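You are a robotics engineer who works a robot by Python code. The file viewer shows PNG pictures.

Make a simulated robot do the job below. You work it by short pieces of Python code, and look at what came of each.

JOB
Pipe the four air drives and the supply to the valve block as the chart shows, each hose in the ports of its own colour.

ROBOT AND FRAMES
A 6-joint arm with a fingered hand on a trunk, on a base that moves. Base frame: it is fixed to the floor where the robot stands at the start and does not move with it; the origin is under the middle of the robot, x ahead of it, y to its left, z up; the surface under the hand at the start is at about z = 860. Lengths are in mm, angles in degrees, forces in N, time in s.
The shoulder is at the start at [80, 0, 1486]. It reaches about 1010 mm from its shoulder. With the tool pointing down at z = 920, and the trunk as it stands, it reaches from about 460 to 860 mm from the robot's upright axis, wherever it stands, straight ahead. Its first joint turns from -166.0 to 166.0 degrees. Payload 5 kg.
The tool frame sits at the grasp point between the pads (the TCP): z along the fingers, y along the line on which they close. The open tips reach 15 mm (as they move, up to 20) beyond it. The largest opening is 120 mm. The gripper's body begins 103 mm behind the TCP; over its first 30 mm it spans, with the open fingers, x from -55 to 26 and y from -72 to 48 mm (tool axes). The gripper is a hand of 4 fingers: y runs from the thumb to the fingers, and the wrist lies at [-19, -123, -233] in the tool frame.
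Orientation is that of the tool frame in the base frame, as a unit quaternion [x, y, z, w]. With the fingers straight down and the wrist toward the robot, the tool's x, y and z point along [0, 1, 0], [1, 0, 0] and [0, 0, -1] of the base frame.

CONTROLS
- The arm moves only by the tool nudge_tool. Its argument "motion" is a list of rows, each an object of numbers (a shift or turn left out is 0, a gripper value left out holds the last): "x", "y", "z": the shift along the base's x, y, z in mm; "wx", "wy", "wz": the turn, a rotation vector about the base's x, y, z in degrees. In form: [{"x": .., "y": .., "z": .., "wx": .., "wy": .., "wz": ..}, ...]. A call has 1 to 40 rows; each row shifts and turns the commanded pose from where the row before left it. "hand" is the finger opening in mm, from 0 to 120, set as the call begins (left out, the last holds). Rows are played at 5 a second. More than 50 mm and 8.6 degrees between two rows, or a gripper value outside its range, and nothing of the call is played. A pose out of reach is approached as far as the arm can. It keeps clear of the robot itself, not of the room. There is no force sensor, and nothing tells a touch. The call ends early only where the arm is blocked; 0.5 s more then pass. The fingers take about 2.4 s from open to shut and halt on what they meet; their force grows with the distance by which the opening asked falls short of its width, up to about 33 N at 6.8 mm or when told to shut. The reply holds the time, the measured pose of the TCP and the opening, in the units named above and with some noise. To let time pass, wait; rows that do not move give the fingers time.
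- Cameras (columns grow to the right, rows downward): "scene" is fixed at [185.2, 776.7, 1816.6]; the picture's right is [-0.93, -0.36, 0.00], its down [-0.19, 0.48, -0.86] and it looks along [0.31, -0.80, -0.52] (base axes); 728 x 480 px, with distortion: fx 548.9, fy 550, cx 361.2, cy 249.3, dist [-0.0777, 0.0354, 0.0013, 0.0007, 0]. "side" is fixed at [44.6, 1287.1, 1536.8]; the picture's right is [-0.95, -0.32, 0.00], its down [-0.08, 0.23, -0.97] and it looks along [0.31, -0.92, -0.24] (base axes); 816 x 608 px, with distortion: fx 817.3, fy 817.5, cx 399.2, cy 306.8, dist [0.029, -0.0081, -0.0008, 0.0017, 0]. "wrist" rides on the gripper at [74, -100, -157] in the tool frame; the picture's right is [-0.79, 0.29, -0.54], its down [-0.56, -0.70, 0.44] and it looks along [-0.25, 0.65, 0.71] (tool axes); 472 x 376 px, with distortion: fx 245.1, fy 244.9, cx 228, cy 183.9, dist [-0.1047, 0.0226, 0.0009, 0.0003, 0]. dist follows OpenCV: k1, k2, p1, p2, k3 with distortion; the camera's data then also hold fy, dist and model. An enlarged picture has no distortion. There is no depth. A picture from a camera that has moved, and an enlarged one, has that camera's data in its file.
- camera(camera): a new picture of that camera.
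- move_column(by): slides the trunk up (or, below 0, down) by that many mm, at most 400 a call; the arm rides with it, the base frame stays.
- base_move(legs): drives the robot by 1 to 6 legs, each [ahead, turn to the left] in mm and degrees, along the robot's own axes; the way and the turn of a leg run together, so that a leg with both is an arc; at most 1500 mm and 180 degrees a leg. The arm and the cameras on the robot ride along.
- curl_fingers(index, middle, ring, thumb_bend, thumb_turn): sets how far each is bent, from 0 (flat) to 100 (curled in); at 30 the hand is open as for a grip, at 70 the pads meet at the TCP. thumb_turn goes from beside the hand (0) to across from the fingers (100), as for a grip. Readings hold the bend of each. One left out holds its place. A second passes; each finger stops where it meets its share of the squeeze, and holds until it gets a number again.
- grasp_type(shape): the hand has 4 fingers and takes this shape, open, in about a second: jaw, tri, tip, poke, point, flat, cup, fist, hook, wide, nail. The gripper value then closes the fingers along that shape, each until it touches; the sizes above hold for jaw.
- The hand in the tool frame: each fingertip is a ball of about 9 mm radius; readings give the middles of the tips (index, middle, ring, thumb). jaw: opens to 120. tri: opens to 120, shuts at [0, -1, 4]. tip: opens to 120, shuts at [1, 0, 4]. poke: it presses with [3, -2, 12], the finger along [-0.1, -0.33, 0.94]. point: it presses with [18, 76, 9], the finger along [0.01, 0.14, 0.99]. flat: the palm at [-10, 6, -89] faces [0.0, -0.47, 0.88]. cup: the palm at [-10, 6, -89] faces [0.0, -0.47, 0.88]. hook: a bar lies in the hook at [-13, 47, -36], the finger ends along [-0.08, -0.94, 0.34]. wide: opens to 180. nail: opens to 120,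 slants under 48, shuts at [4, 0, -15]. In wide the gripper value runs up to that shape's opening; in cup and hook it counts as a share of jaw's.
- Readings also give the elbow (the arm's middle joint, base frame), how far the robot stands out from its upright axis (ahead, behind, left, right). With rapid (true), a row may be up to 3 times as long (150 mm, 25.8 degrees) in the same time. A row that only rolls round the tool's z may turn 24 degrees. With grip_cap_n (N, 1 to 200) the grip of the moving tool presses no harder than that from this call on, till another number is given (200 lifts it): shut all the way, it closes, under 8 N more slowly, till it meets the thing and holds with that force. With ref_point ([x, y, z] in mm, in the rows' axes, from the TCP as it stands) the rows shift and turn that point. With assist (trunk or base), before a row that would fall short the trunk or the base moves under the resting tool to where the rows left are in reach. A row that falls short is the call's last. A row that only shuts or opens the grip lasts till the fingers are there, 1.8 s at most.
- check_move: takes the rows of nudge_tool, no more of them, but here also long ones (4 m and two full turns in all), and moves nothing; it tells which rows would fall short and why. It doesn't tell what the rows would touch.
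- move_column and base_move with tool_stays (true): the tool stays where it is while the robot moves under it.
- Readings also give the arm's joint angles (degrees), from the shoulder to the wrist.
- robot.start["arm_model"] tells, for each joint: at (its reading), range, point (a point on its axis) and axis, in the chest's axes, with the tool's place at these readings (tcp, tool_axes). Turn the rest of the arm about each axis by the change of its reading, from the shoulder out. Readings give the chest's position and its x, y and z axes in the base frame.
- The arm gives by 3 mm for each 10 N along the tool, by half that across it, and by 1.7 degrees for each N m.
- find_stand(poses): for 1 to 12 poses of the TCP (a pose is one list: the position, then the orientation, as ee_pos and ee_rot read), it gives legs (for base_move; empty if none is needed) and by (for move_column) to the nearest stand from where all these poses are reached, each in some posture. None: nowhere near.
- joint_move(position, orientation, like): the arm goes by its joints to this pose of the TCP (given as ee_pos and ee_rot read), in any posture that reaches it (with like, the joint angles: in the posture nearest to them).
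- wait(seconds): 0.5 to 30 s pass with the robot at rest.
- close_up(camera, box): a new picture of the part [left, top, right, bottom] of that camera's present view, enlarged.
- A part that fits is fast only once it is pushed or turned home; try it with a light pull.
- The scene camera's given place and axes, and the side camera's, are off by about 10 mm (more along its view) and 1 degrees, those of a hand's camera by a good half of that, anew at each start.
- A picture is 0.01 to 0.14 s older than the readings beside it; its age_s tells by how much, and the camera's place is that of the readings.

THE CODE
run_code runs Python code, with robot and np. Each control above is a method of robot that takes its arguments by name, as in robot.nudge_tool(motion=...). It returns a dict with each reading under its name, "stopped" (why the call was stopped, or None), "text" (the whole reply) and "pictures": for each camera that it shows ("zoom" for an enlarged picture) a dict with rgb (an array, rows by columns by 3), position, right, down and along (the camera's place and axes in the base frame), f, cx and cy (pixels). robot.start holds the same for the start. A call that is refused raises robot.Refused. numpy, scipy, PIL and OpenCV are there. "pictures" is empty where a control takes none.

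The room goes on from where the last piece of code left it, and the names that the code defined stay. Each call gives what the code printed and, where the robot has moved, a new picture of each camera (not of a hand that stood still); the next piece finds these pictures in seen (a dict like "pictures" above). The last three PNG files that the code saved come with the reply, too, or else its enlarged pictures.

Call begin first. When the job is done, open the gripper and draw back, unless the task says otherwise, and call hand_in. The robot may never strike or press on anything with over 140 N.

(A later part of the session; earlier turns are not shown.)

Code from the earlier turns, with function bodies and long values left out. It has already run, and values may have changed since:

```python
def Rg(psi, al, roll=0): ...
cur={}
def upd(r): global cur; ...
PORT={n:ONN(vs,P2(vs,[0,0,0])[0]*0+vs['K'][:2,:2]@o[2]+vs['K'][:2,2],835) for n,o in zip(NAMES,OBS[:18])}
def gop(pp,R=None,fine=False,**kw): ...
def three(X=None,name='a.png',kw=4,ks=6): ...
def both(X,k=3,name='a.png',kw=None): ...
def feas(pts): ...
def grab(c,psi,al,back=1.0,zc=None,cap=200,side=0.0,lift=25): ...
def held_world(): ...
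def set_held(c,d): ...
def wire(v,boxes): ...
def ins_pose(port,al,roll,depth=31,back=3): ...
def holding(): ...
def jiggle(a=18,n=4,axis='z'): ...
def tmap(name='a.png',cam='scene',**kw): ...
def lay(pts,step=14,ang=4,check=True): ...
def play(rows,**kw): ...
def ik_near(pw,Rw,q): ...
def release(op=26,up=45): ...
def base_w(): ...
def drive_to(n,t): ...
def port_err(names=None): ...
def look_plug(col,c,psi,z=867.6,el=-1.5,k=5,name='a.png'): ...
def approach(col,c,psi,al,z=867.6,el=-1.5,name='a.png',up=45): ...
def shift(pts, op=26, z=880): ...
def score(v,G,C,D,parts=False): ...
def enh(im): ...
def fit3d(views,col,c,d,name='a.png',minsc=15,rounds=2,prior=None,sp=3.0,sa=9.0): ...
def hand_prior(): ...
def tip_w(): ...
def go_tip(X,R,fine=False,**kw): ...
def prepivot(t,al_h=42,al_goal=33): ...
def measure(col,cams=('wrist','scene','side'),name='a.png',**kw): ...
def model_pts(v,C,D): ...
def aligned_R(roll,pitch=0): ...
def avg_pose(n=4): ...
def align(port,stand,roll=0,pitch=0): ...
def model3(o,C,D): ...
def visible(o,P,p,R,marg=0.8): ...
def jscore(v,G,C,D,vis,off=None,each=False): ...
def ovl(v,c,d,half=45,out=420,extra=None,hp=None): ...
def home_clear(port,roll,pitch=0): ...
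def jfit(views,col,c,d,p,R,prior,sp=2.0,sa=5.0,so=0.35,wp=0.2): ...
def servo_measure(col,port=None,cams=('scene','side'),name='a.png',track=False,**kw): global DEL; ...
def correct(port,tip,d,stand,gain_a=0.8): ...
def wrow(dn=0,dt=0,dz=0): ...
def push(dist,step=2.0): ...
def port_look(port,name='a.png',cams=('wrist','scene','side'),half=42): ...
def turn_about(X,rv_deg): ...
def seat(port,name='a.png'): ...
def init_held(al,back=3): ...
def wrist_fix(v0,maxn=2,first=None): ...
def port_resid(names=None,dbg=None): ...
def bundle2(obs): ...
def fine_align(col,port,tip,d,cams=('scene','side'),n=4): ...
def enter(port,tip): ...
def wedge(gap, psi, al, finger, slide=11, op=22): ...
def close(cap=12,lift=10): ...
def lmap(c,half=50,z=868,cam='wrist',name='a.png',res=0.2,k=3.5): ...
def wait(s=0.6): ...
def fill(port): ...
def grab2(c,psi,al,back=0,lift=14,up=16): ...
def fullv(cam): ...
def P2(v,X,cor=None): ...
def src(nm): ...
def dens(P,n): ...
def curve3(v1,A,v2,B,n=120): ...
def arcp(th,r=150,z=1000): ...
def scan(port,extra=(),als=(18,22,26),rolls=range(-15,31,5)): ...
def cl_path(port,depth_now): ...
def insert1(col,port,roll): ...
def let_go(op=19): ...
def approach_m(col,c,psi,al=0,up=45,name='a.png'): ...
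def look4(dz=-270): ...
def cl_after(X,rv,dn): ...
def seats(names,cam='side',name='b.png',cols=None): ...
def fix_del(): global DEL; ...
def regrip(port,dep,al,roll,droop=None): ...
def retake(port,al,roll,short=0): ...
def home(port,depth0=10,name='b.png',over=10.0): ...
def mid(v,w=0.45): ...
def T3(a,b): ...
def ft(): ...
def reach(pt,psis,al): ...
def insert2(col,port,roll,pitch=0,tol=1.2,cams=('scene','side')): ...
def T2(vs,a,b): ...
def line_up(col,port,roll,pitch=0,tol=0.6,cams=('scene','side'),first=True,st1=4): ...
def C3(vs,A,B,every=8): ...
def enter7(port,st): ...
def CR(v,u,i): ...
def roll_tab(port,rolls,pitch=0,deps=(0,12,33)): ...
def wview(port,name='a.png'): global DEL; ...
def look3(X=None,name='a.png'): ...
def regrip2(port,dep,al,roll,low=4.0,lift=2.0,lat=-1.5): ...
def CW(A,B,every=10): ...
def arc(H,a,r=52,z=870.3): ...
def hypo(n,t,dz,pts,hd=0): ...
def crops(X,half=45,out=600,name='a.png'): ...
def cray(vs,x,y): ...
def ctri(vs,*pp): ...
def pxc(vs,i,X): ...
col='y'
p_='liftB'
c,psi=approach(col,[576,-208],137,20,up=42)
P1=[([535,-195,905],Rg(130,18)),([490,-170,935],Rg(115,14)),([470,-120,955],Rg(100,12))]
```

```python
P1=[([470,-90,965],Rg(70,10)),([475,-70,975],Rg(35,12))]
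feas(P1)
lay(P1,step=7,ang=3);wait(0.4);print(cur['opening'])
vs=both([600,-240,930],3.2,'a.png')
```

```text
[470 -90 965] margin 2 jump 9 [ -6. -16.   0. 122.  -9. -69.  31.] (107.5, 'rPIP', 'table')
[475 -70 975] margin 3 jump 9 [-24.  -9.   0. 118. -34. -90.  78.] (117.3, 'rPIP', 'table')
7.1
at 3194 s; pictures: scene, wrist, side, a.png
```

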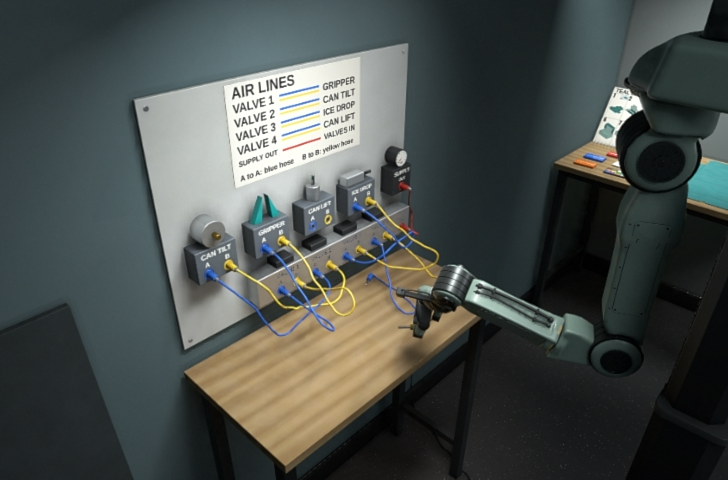

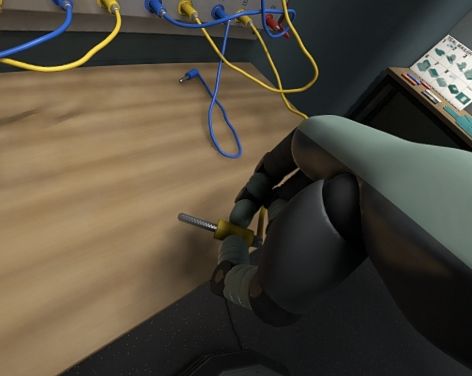

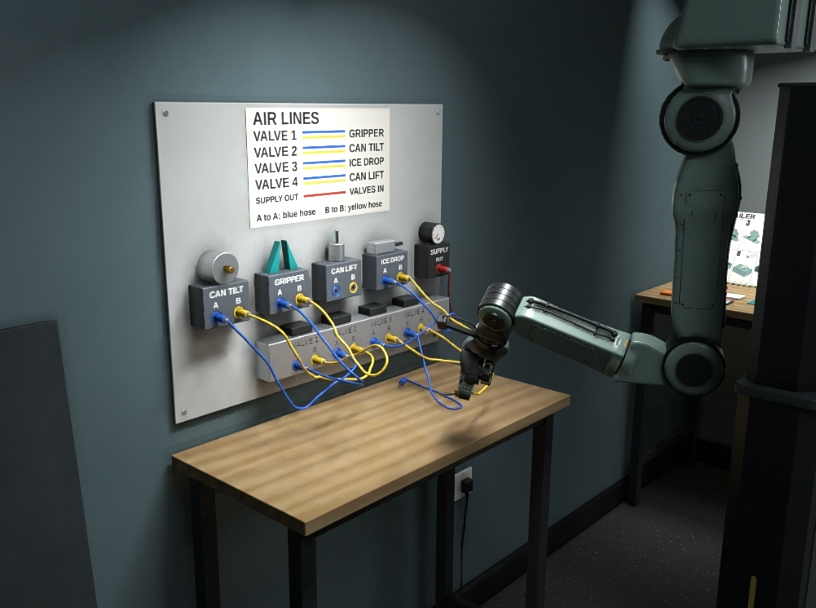

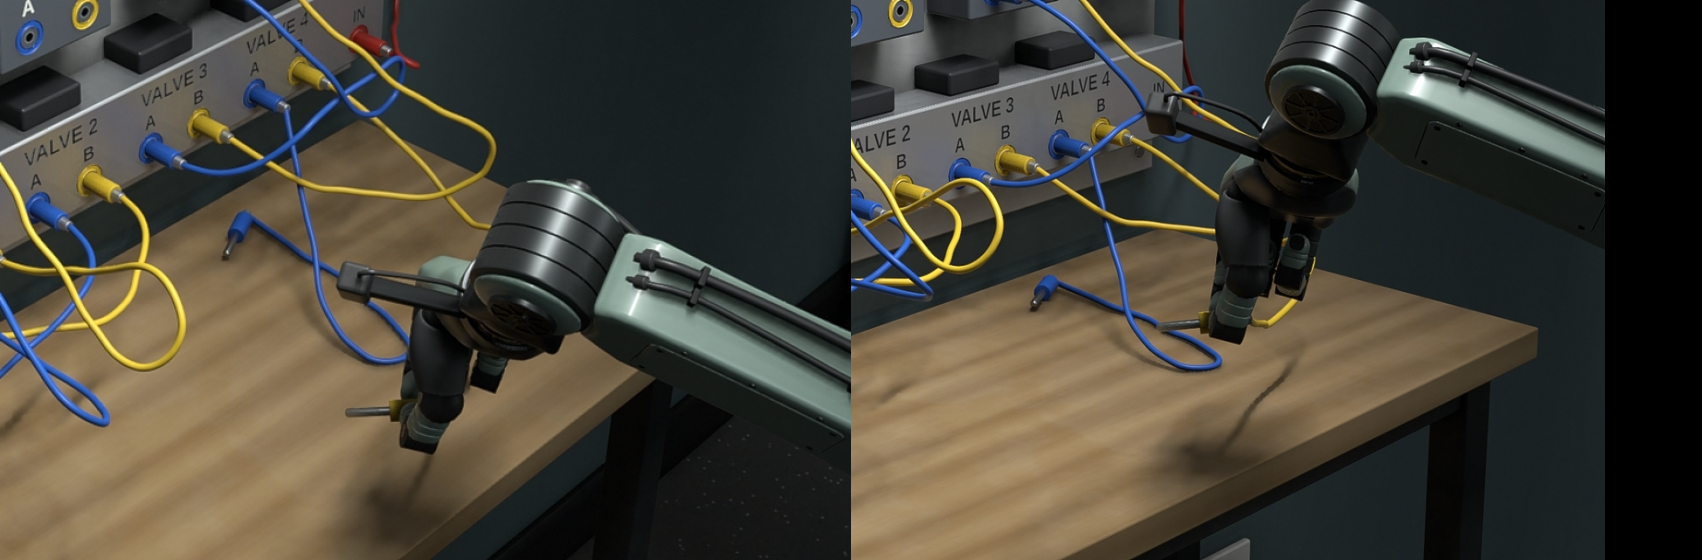

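```python
P1=[([520,-50,1010],Rg(25,16)),([590,-55,1075],Rg(18,22))]
feas(P1)
lay(P1,step=7,ang=3);wait(0.4);print(cur['opening'])
vs=both([640,-240,980],3.2,'a.png')
```

```text
[ 520  -50 1010] margin 12 jump 3 [-26.  -0.   0. 114. -38. -97.  87.] (135.2, 'rPIP', 'table')
[ 590  -55 1075] margin 14 jump 3 [ -23.   10.    0.  111.  -40. -101.   88.] (171.2, 'rPIP', 'table')
7.1
at 3199 s; pictures: scene, wrist, side, a.png
```

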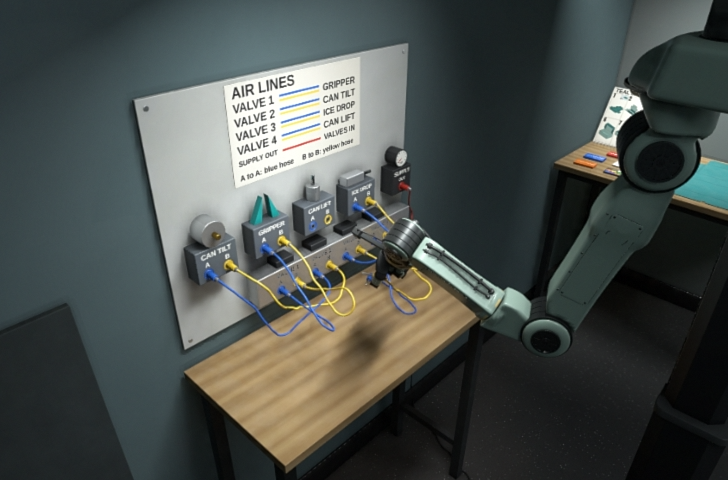

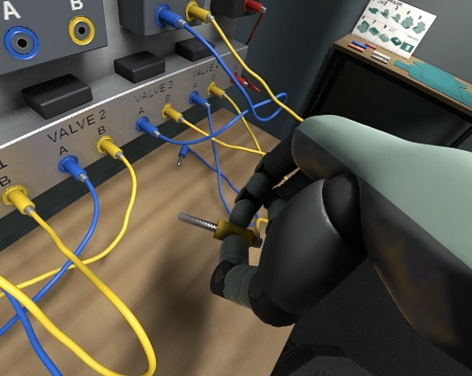

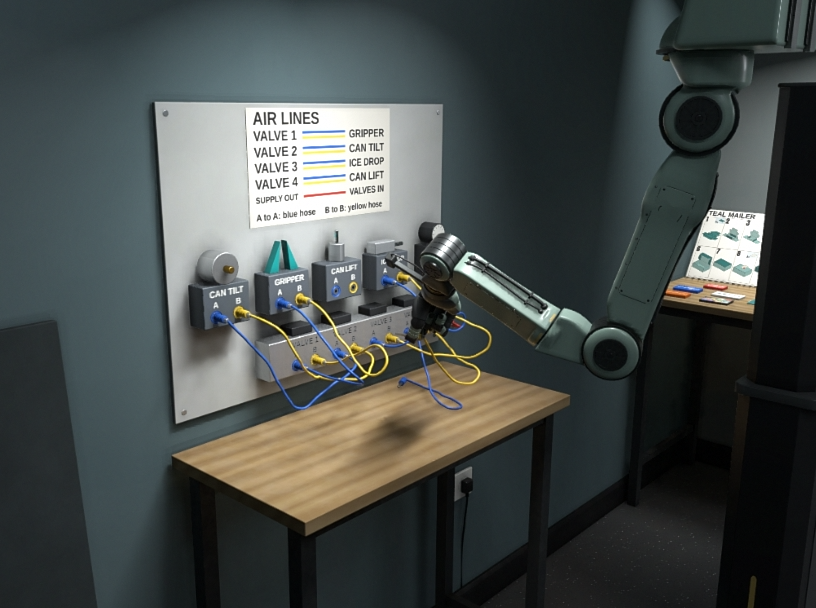

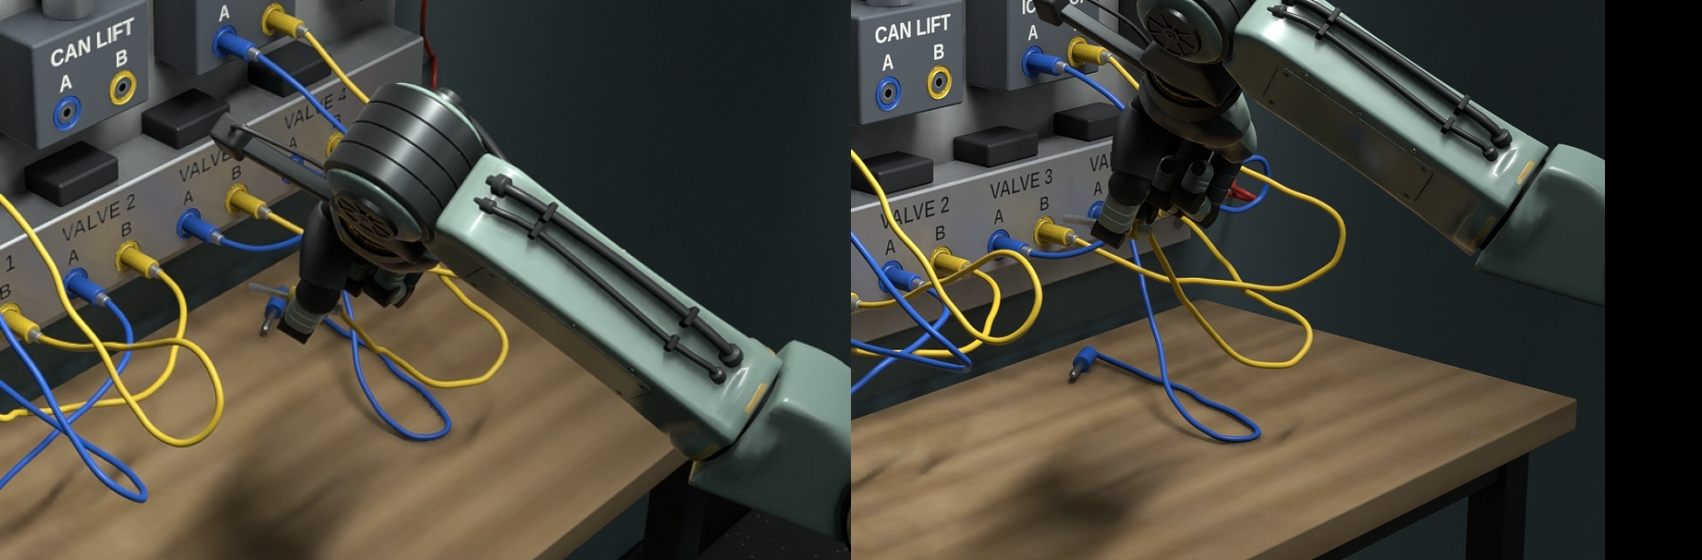

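```python
lay([([660,-70,1125],Rg(15,26))],step=8)
go_tip(PORT[p_]+[-55,20,0],Rg(15,26,0),step=7);wait(0.8)
servo_measure(col,p_,sp=2.0,sa=5)
both([700,-200,1000],3,'b.png')
roll_tab(p_,[-10,0,10,20])
```

```text
del [-1.3 -0.3 -0.8] ['liftB', 'liftA'] [('wr', 58, 0.51), ('sc', 32, 0.91), ('si', 39, 0.65)] off [ 4.7 -2.   2.4] al 19.2 yaw -3.8
  tip-port [-54.   23.9   1.2] dir t 18.7 z 7.0
-10 [(23.4, 'cam-11-1', 'griptop'), (13.0, 'cam-11-1', 'griptop'), (5.2, 'cam-11-1', 'griptop')]
0 [(46.0, 'iPIP', 'plugiceA'), (36.4, 'cam-1-1-1', 'panel'), (15.4, 'cam-1-1-1', 'panel')]
10 [(37.8, 'iPIP', 'plugiceA'), (32.8, 'iPIP', 'plugiceA'), (15.4, 'cam-1-1-1', 'panel')]
20 [(32.7, 'iPIP', 'plugiceA'), (27.0, 'iPIP', 'plugiceA'), (15.4, 'cam-1-1-1', 'panel')]
at 3205 s; pictures: scene, wrist, side, a.png, b.png
```

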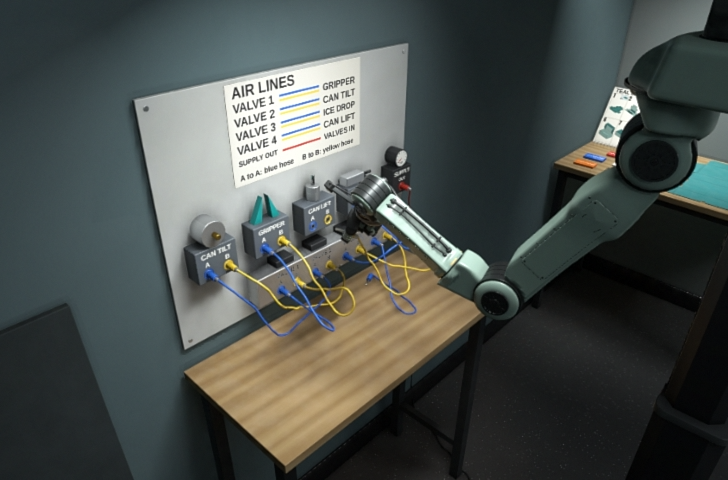

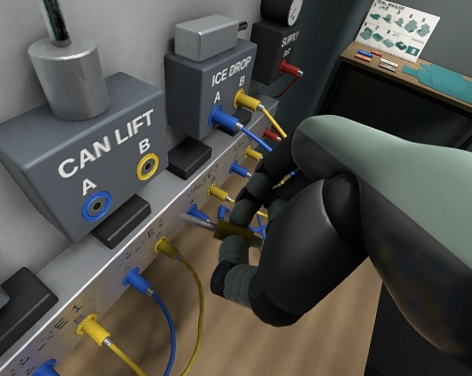

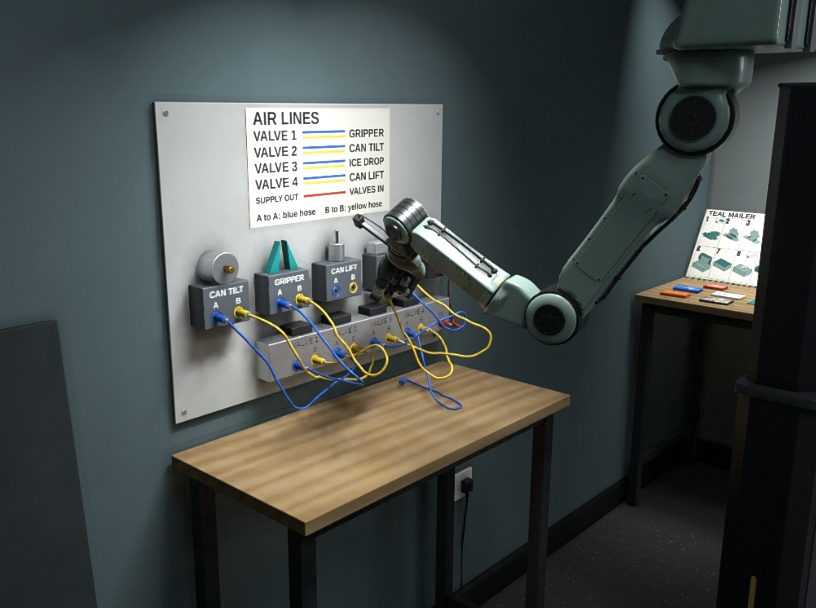

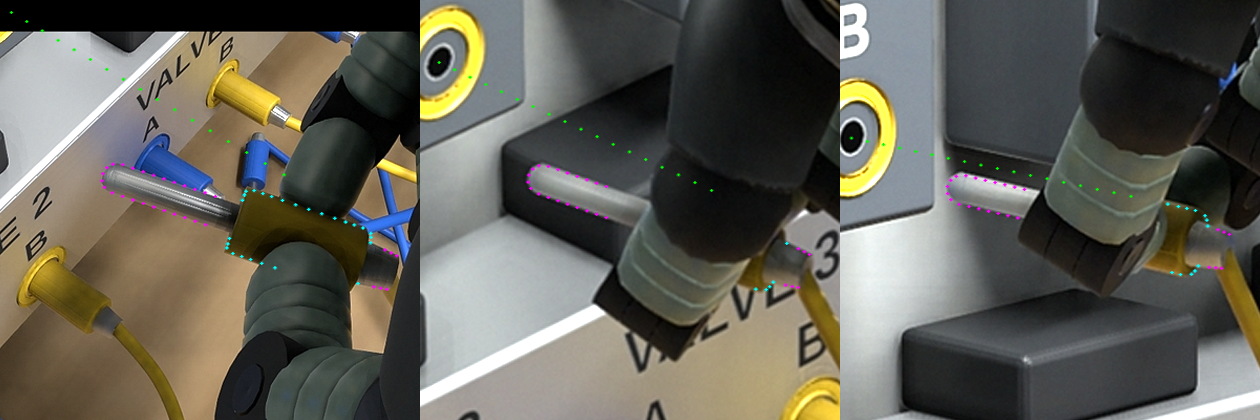

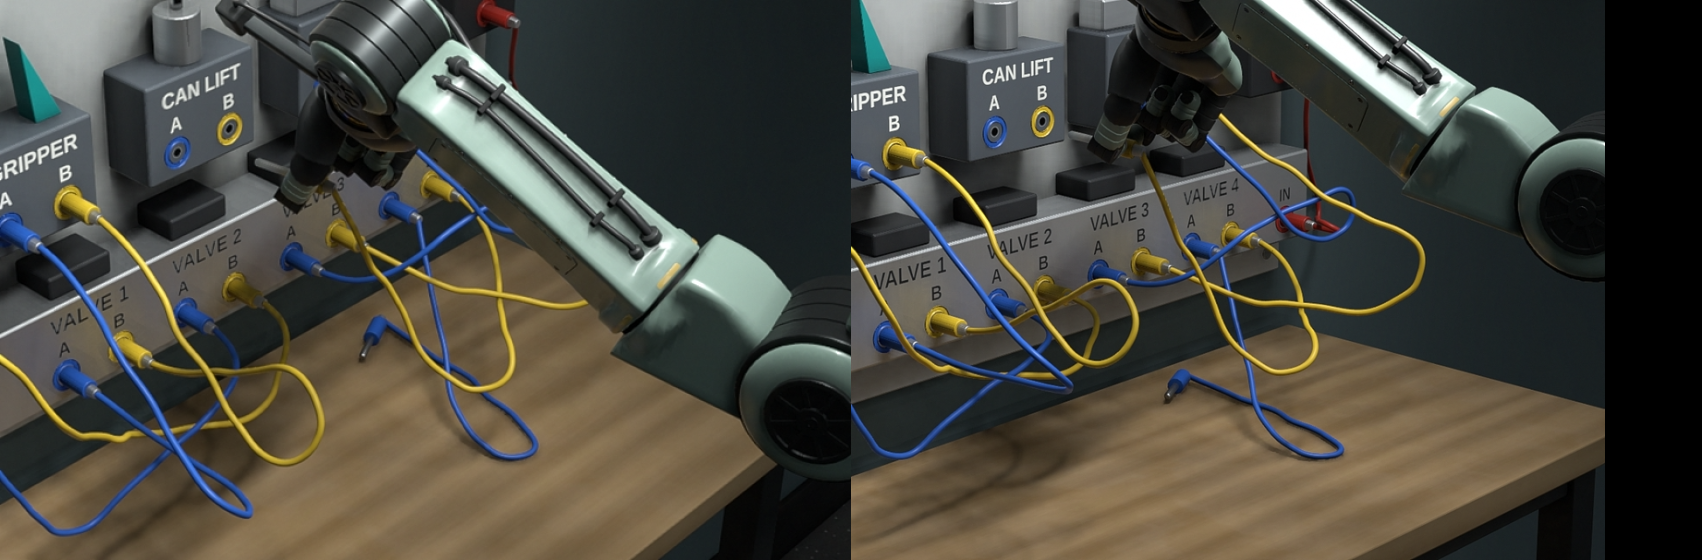

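```python
roll=3
go_tip(PORT[p_]+[-35,3,0],aligned_R(roll,0),step=6,ang=3);wait(0.6)
servo_measure(col,p_,track=True,name='b.png')
ok,st=line_up(col,p_,roll,0)
```

```text
del [ 0.7 -0.3  0.3] ['liftA'] [('wr', 58, 0.45), ('sc', 27, 0.17), ('si', 23, 0.24)] off [ 4.6 -2.5  3.6] al 18.9 yaw -3.8
  tip-port [-34.    4.4   1.7] dir t -0.2 z 0.2
del [ 0.4 -0.   0.1] ['liftA'] [('wr', 58, 0.62), ('sc', 30, 0.2), ('si', 24, 0.26)] off [ 2.5 -1.7  3.7] al 19.4 yaw -3.5
  tip-port [-17.9   0.3  -1.1] dir t -0.5 z -0.7
del [-0.   1.  -0.2] ['liftA'] [('wr', 57, 0.63), ('sc', 29, 0.15), ('si', 23, 0.22)] off [ 4.  -1.8  4. ] al 20.0 yaw -3.4
  tip-port [-6.7 -0.5 -0. ] dir t -0.0 z -0.5
del [ 1.  -0.   0.2] ['liftA'] [('wr', 57, 0.49), ('sc', 30, 0.18), ('si', 23, 0.25)] off [ 3.3 -2.3  4.3] al 20.3 yaw -3.4
  tip-port [-2.2  0.  -1.5] dir t -0.1 z -1.0
del [-0.5  0.9 -0.3] ['liftA'] [('wr', 57, 0.54), ('sc', 31, 0.2), ('si', 24, 0.27)] off [ 2.4 -2.2  4.3] al 20.6 yaw -3.0
  tip-port [-5.7 -0.2 -0. ] dir t -0.4 z -1.3
True 7.1 [(10, (37.7, 'tMCP', 'lift')), (20, (27.7, 'tMCP', 'lift')), (30, (17.7, 'tMCP', 'lift')), (33, (14.7, 'tMCP', 'lift'))]
at 3215 s; pictures: scene, wrist, side, b.png, a.png
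```

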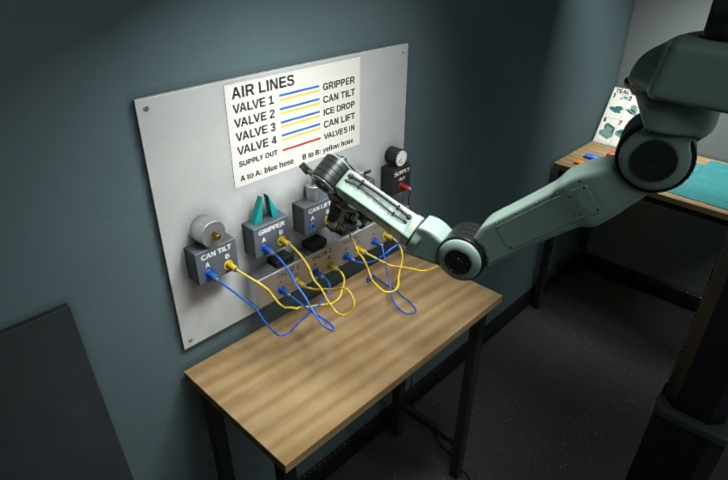

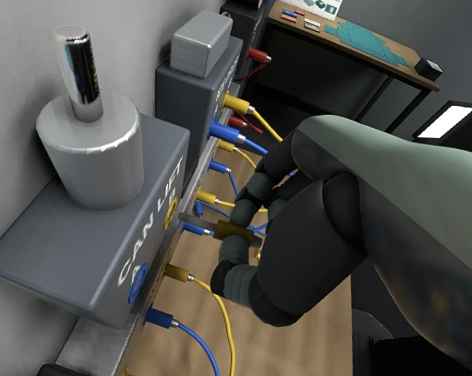

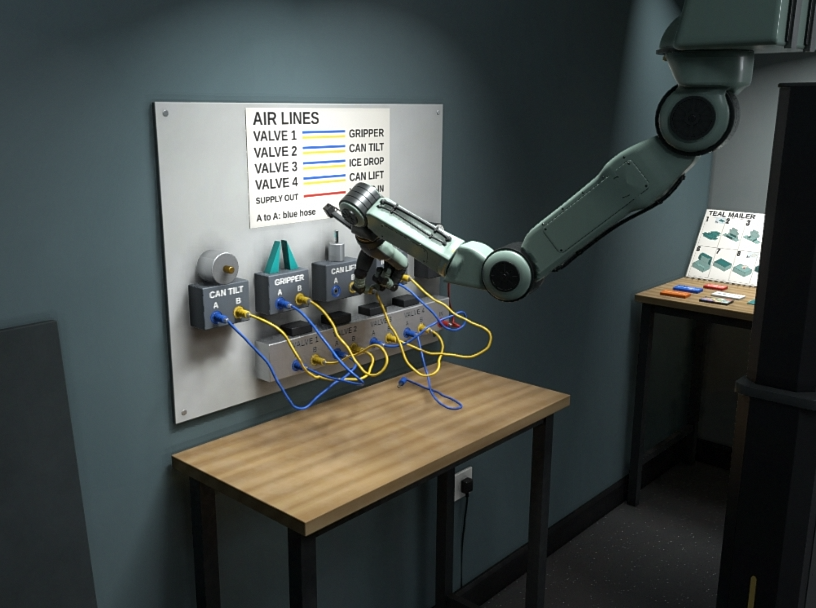

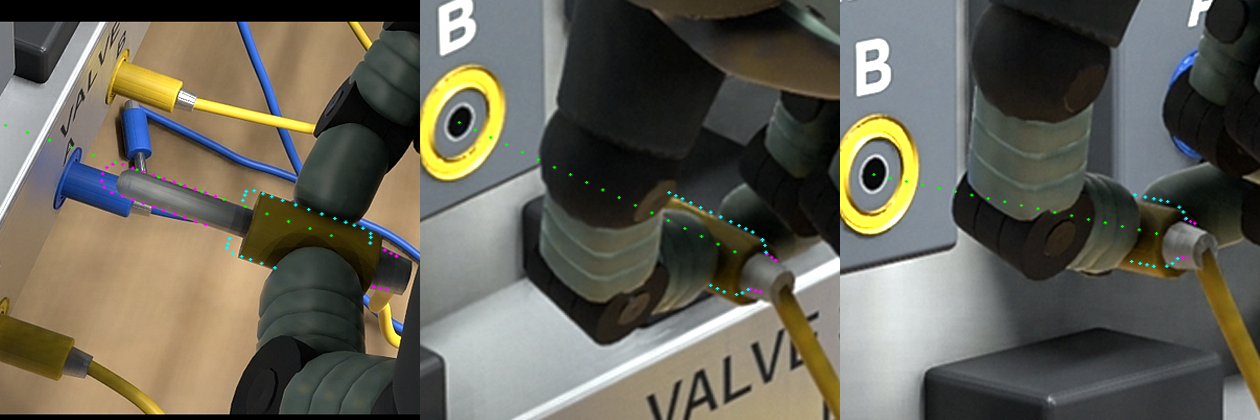

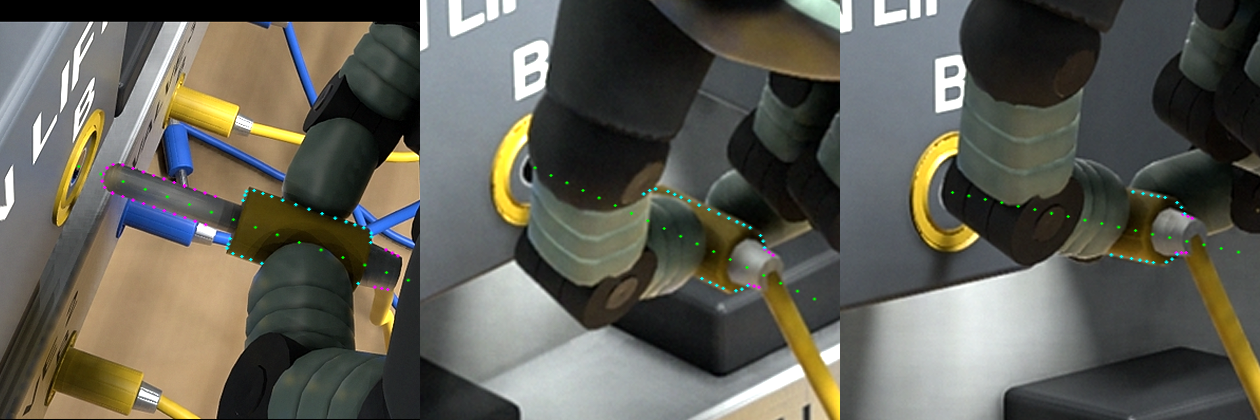

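```python
dep=enter7(p_,st)
```

```text
push 12.69801828427535 moved [13.5  1.7 -0.1] rot [0. 0. 0.] 7.0 [6.3, 11.4, -15.1] [4.4, -16.0, -17.1]
depth 7.771479799760755
at 3217 s; pictures: scene, wrist, side, a.png
```

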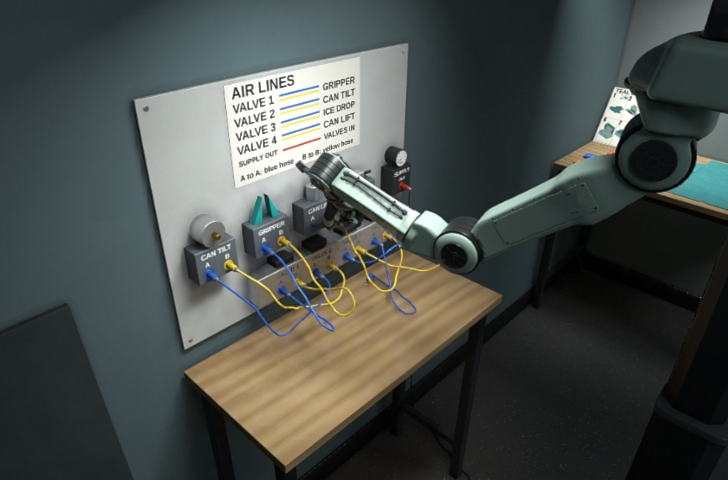

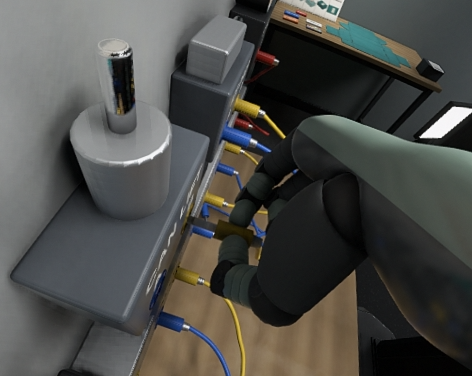

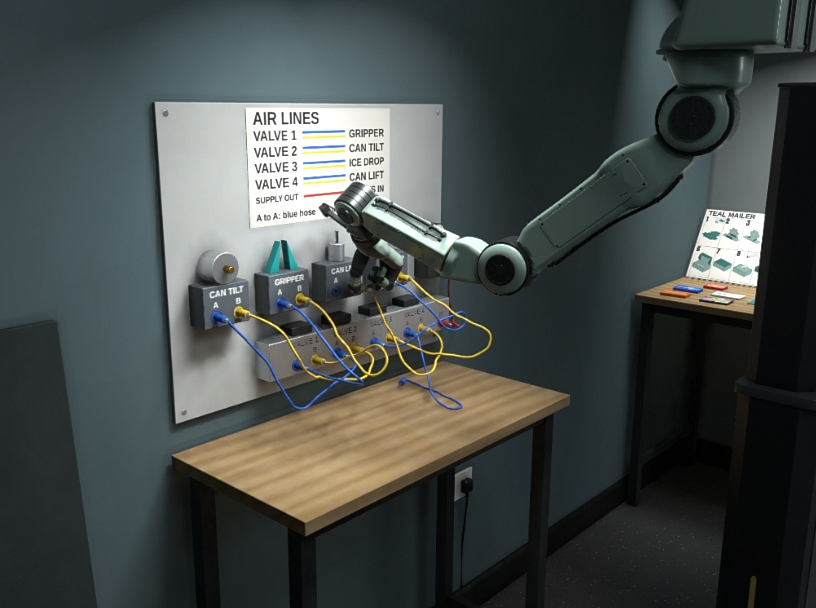

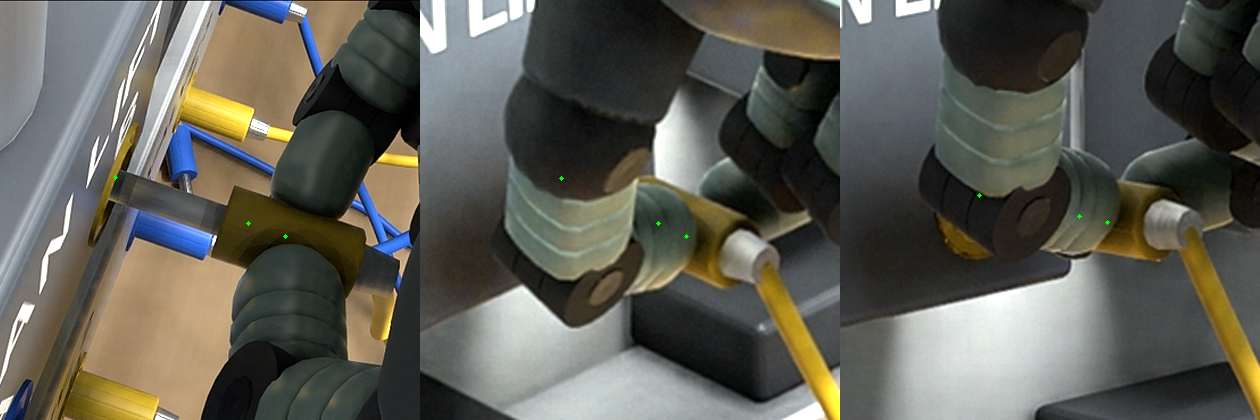

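```python
dep+=push(5)[0];dep+=push(5)[0];print(dep);port_look(p_,'a.png')
```

```text
push 5 moved [3.  0.3 1. ] rot [ 0.  -0.1  0.1] 6.1 [4.7, 11.6, -14.6] [4.3, -14.6, -17.1]
push 5 moved [ 5.3  0.2 -1.1] rot [0. 0. 0.] 6.0 [4.7, 11.6, -14.6] [3.1, -15.1, -16.7]
16.038508609678388
at 3220 s; pictures: scene, wrist, side, a.png
```

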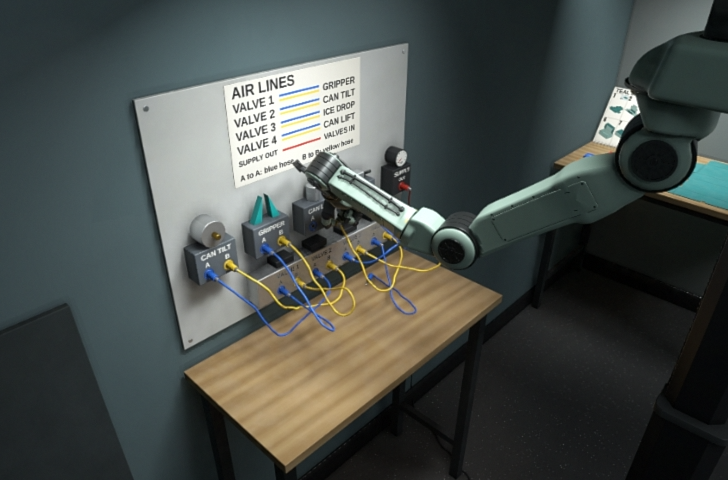

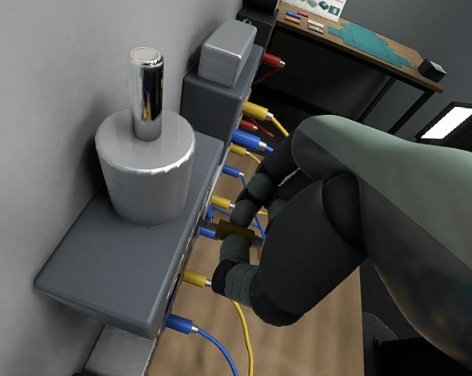

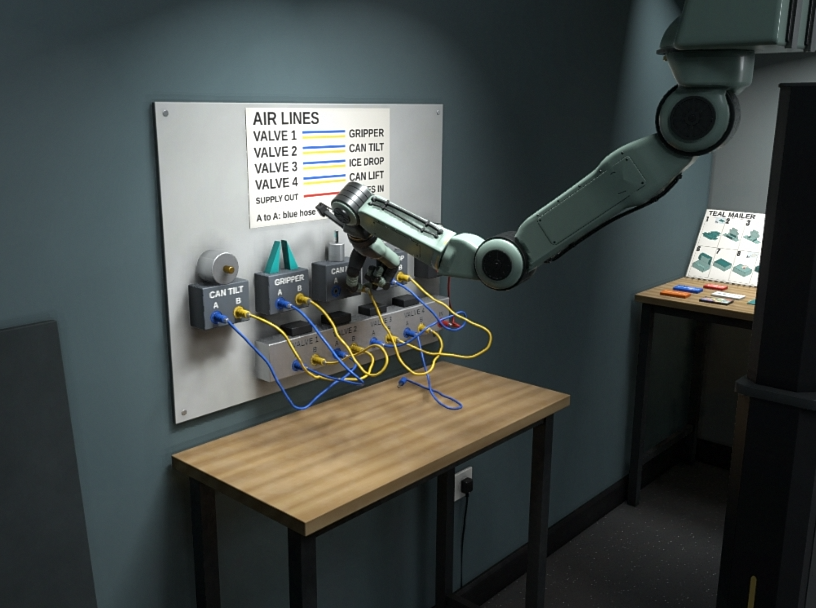

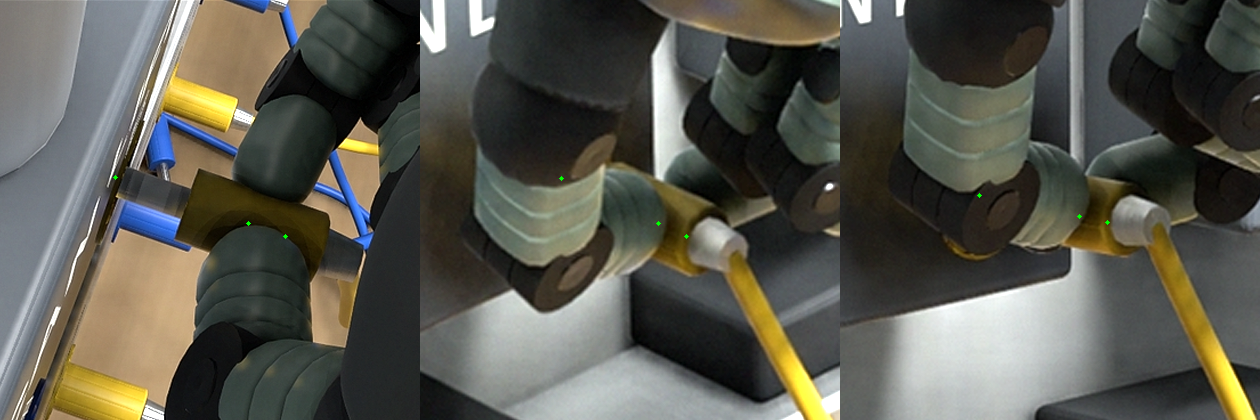

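```python
play([wrow(0,0,-1.0),{}]);dep+=push(2)[0]
regrip2(p_,dep-0.5,28,3,low=3.6,lift=0.01)
```

```text
push 2 moved [1.1 0.8 0.8] rot [0. 0. 0.] 6.0 [4.7, 11.6, -14.6] [3.3, -14.9, -16.8]
opening 19.6 [3.7, 18.1, -14.5] [3.3, -18.6, -17.3]
closed 6.3 [5.8, 10.2, -14.9] [3.3, -15.0, -17.3]
[(10, (37.4, 'iPIP', 'plugiceA')), (20, (35.5, 'iPIP', 'ice')), (30, (26.5, 'tMCP', 'lift')), (33, (23.5, 'tMCP', 'lift'))]
at 3231 s; pictures: scene, wrist, side, a.png
```

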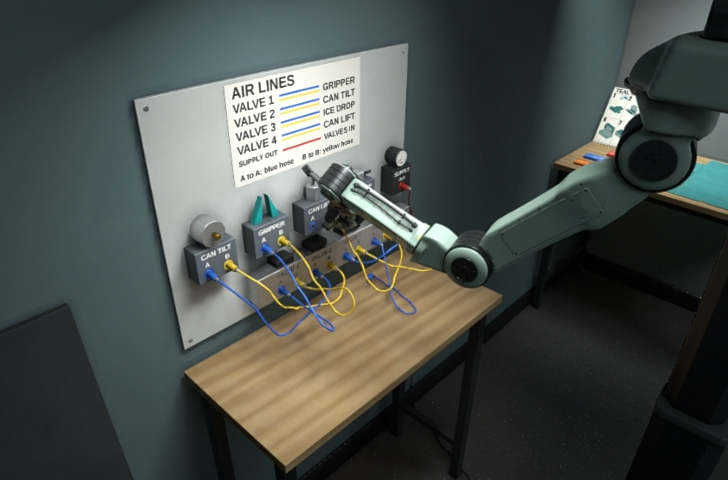

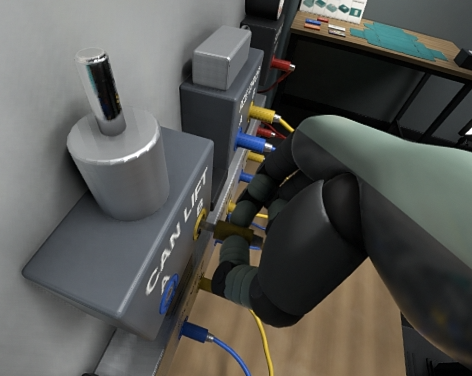

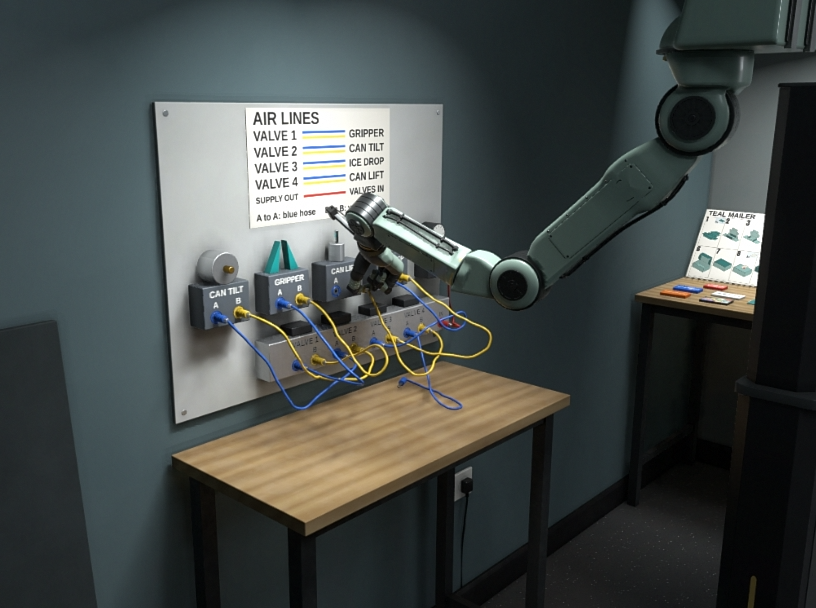

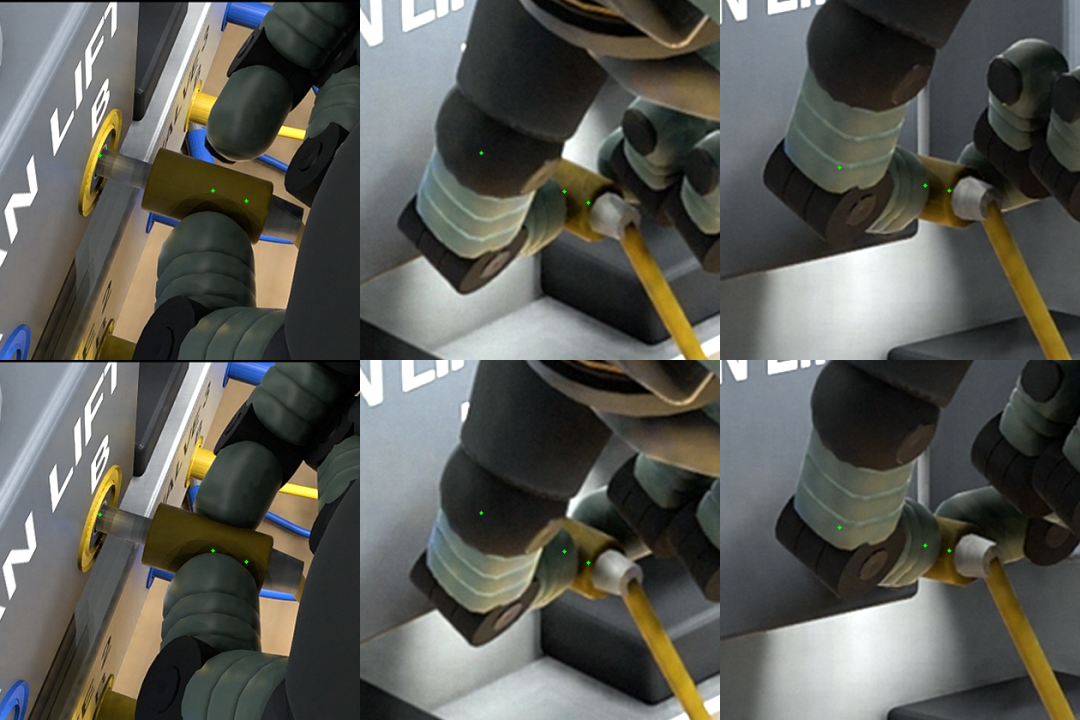

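```python
play([wrow(0,0.5,-0.9),{}]);home(p_,16.5)
```

```text
push 8.1 moved [ 1.8 -0.2  1.2] rot [-0.1 -0.  -0.2] 6.8 [5.8, 10.2, -14.9] [3.3, -15.0, -17.3]
push 5.4 moved [6.4 0.1 0.3] rot [0. 0. 0.] 6.6 [5.8, 10.2, -14.9] [2.0, -15.9, -18.4]
push 4.0 moved [ 2.1  0.  -2.4] rot [0. 0. 0.] 6.6 [5.8, 10.2, -14.9] [2.0, -15.9, -18.4]
push 3.0 moved [3.7 0.6 0.8] rot [0. 0. 0.] 6.6 [5.8, 10.2, -14.9] [2.0, -15.9, -18.4]
push 3.0 moved [ 1.6 -1.1 -0.1] rot [ 0.  -0.1 -0.1] 7.0 [5.8, 10.2, -14.9] [2.0, -15.9, -18.4]
travel 15.5 lag 8.0
push -11.487158637990888 moved [-3.3 -1.   1.5] rot [0.1 0.  0.2] 6.5 [5.8, 10.2, -14.9] [4.4, -15.7, -17.2]
push 2.0 moved [0.1 0.  0. ] rot [ 0.   0.1 -0.1] 6.5 [5.8, 10.2, -14.9] [3.3, -15.8, -17.8]
at 3241 s; pictures: scene, wrist, side, b.png
```

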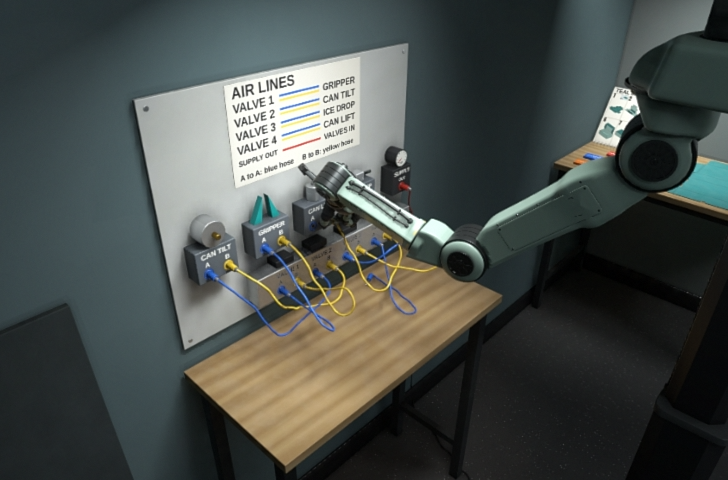

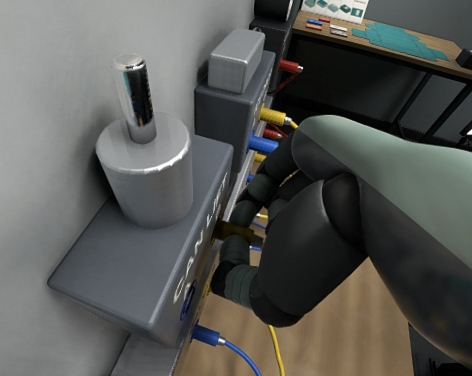

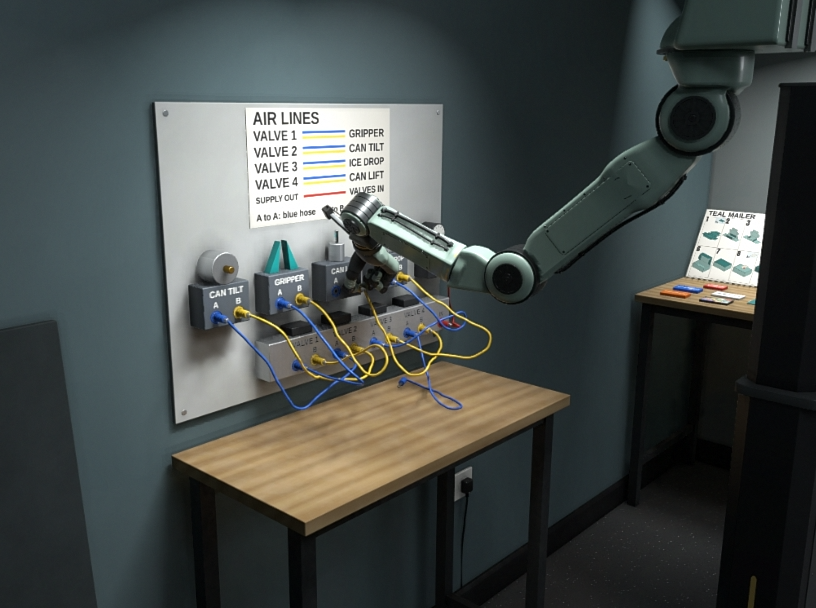

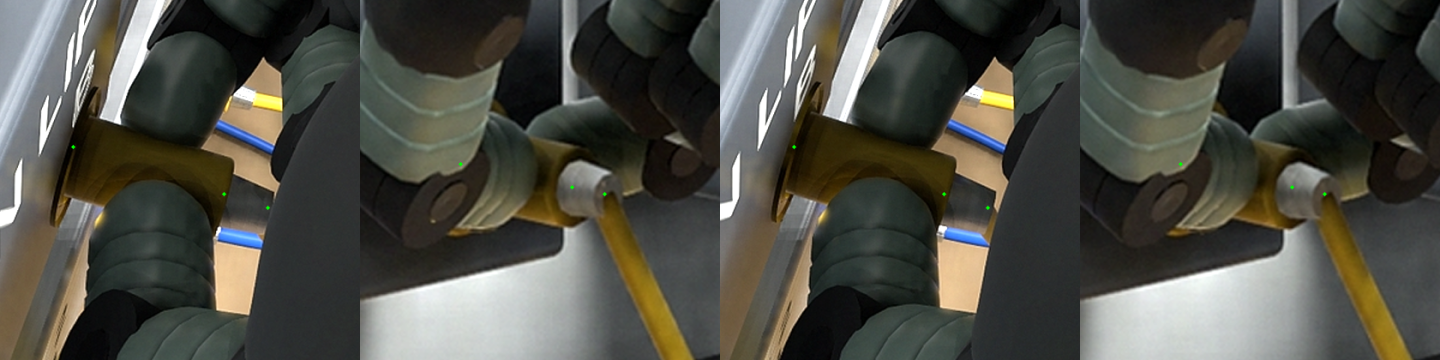

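```python
let_go();fill(p_)
gop([640,-90,1190],Rg(20,20),step=14)
gop([490,-200,1170],Rg(55,8))
gop([480,-330,1150],Rg(70,5))
seats(['liftB','iceB','gripB','V4B'])
vs=both([690,-220,960],3.2,'a.png')
tmap('c.png',c=(670,-200),half=(240,210),res=0.5)
```

```text
opening 20.8 [3.7, 18.8, -14.9] [3.0, -20.7, -16.1]
at 3252 s; pictures: scene, wrist, side, b.png, a.png, c.png
```

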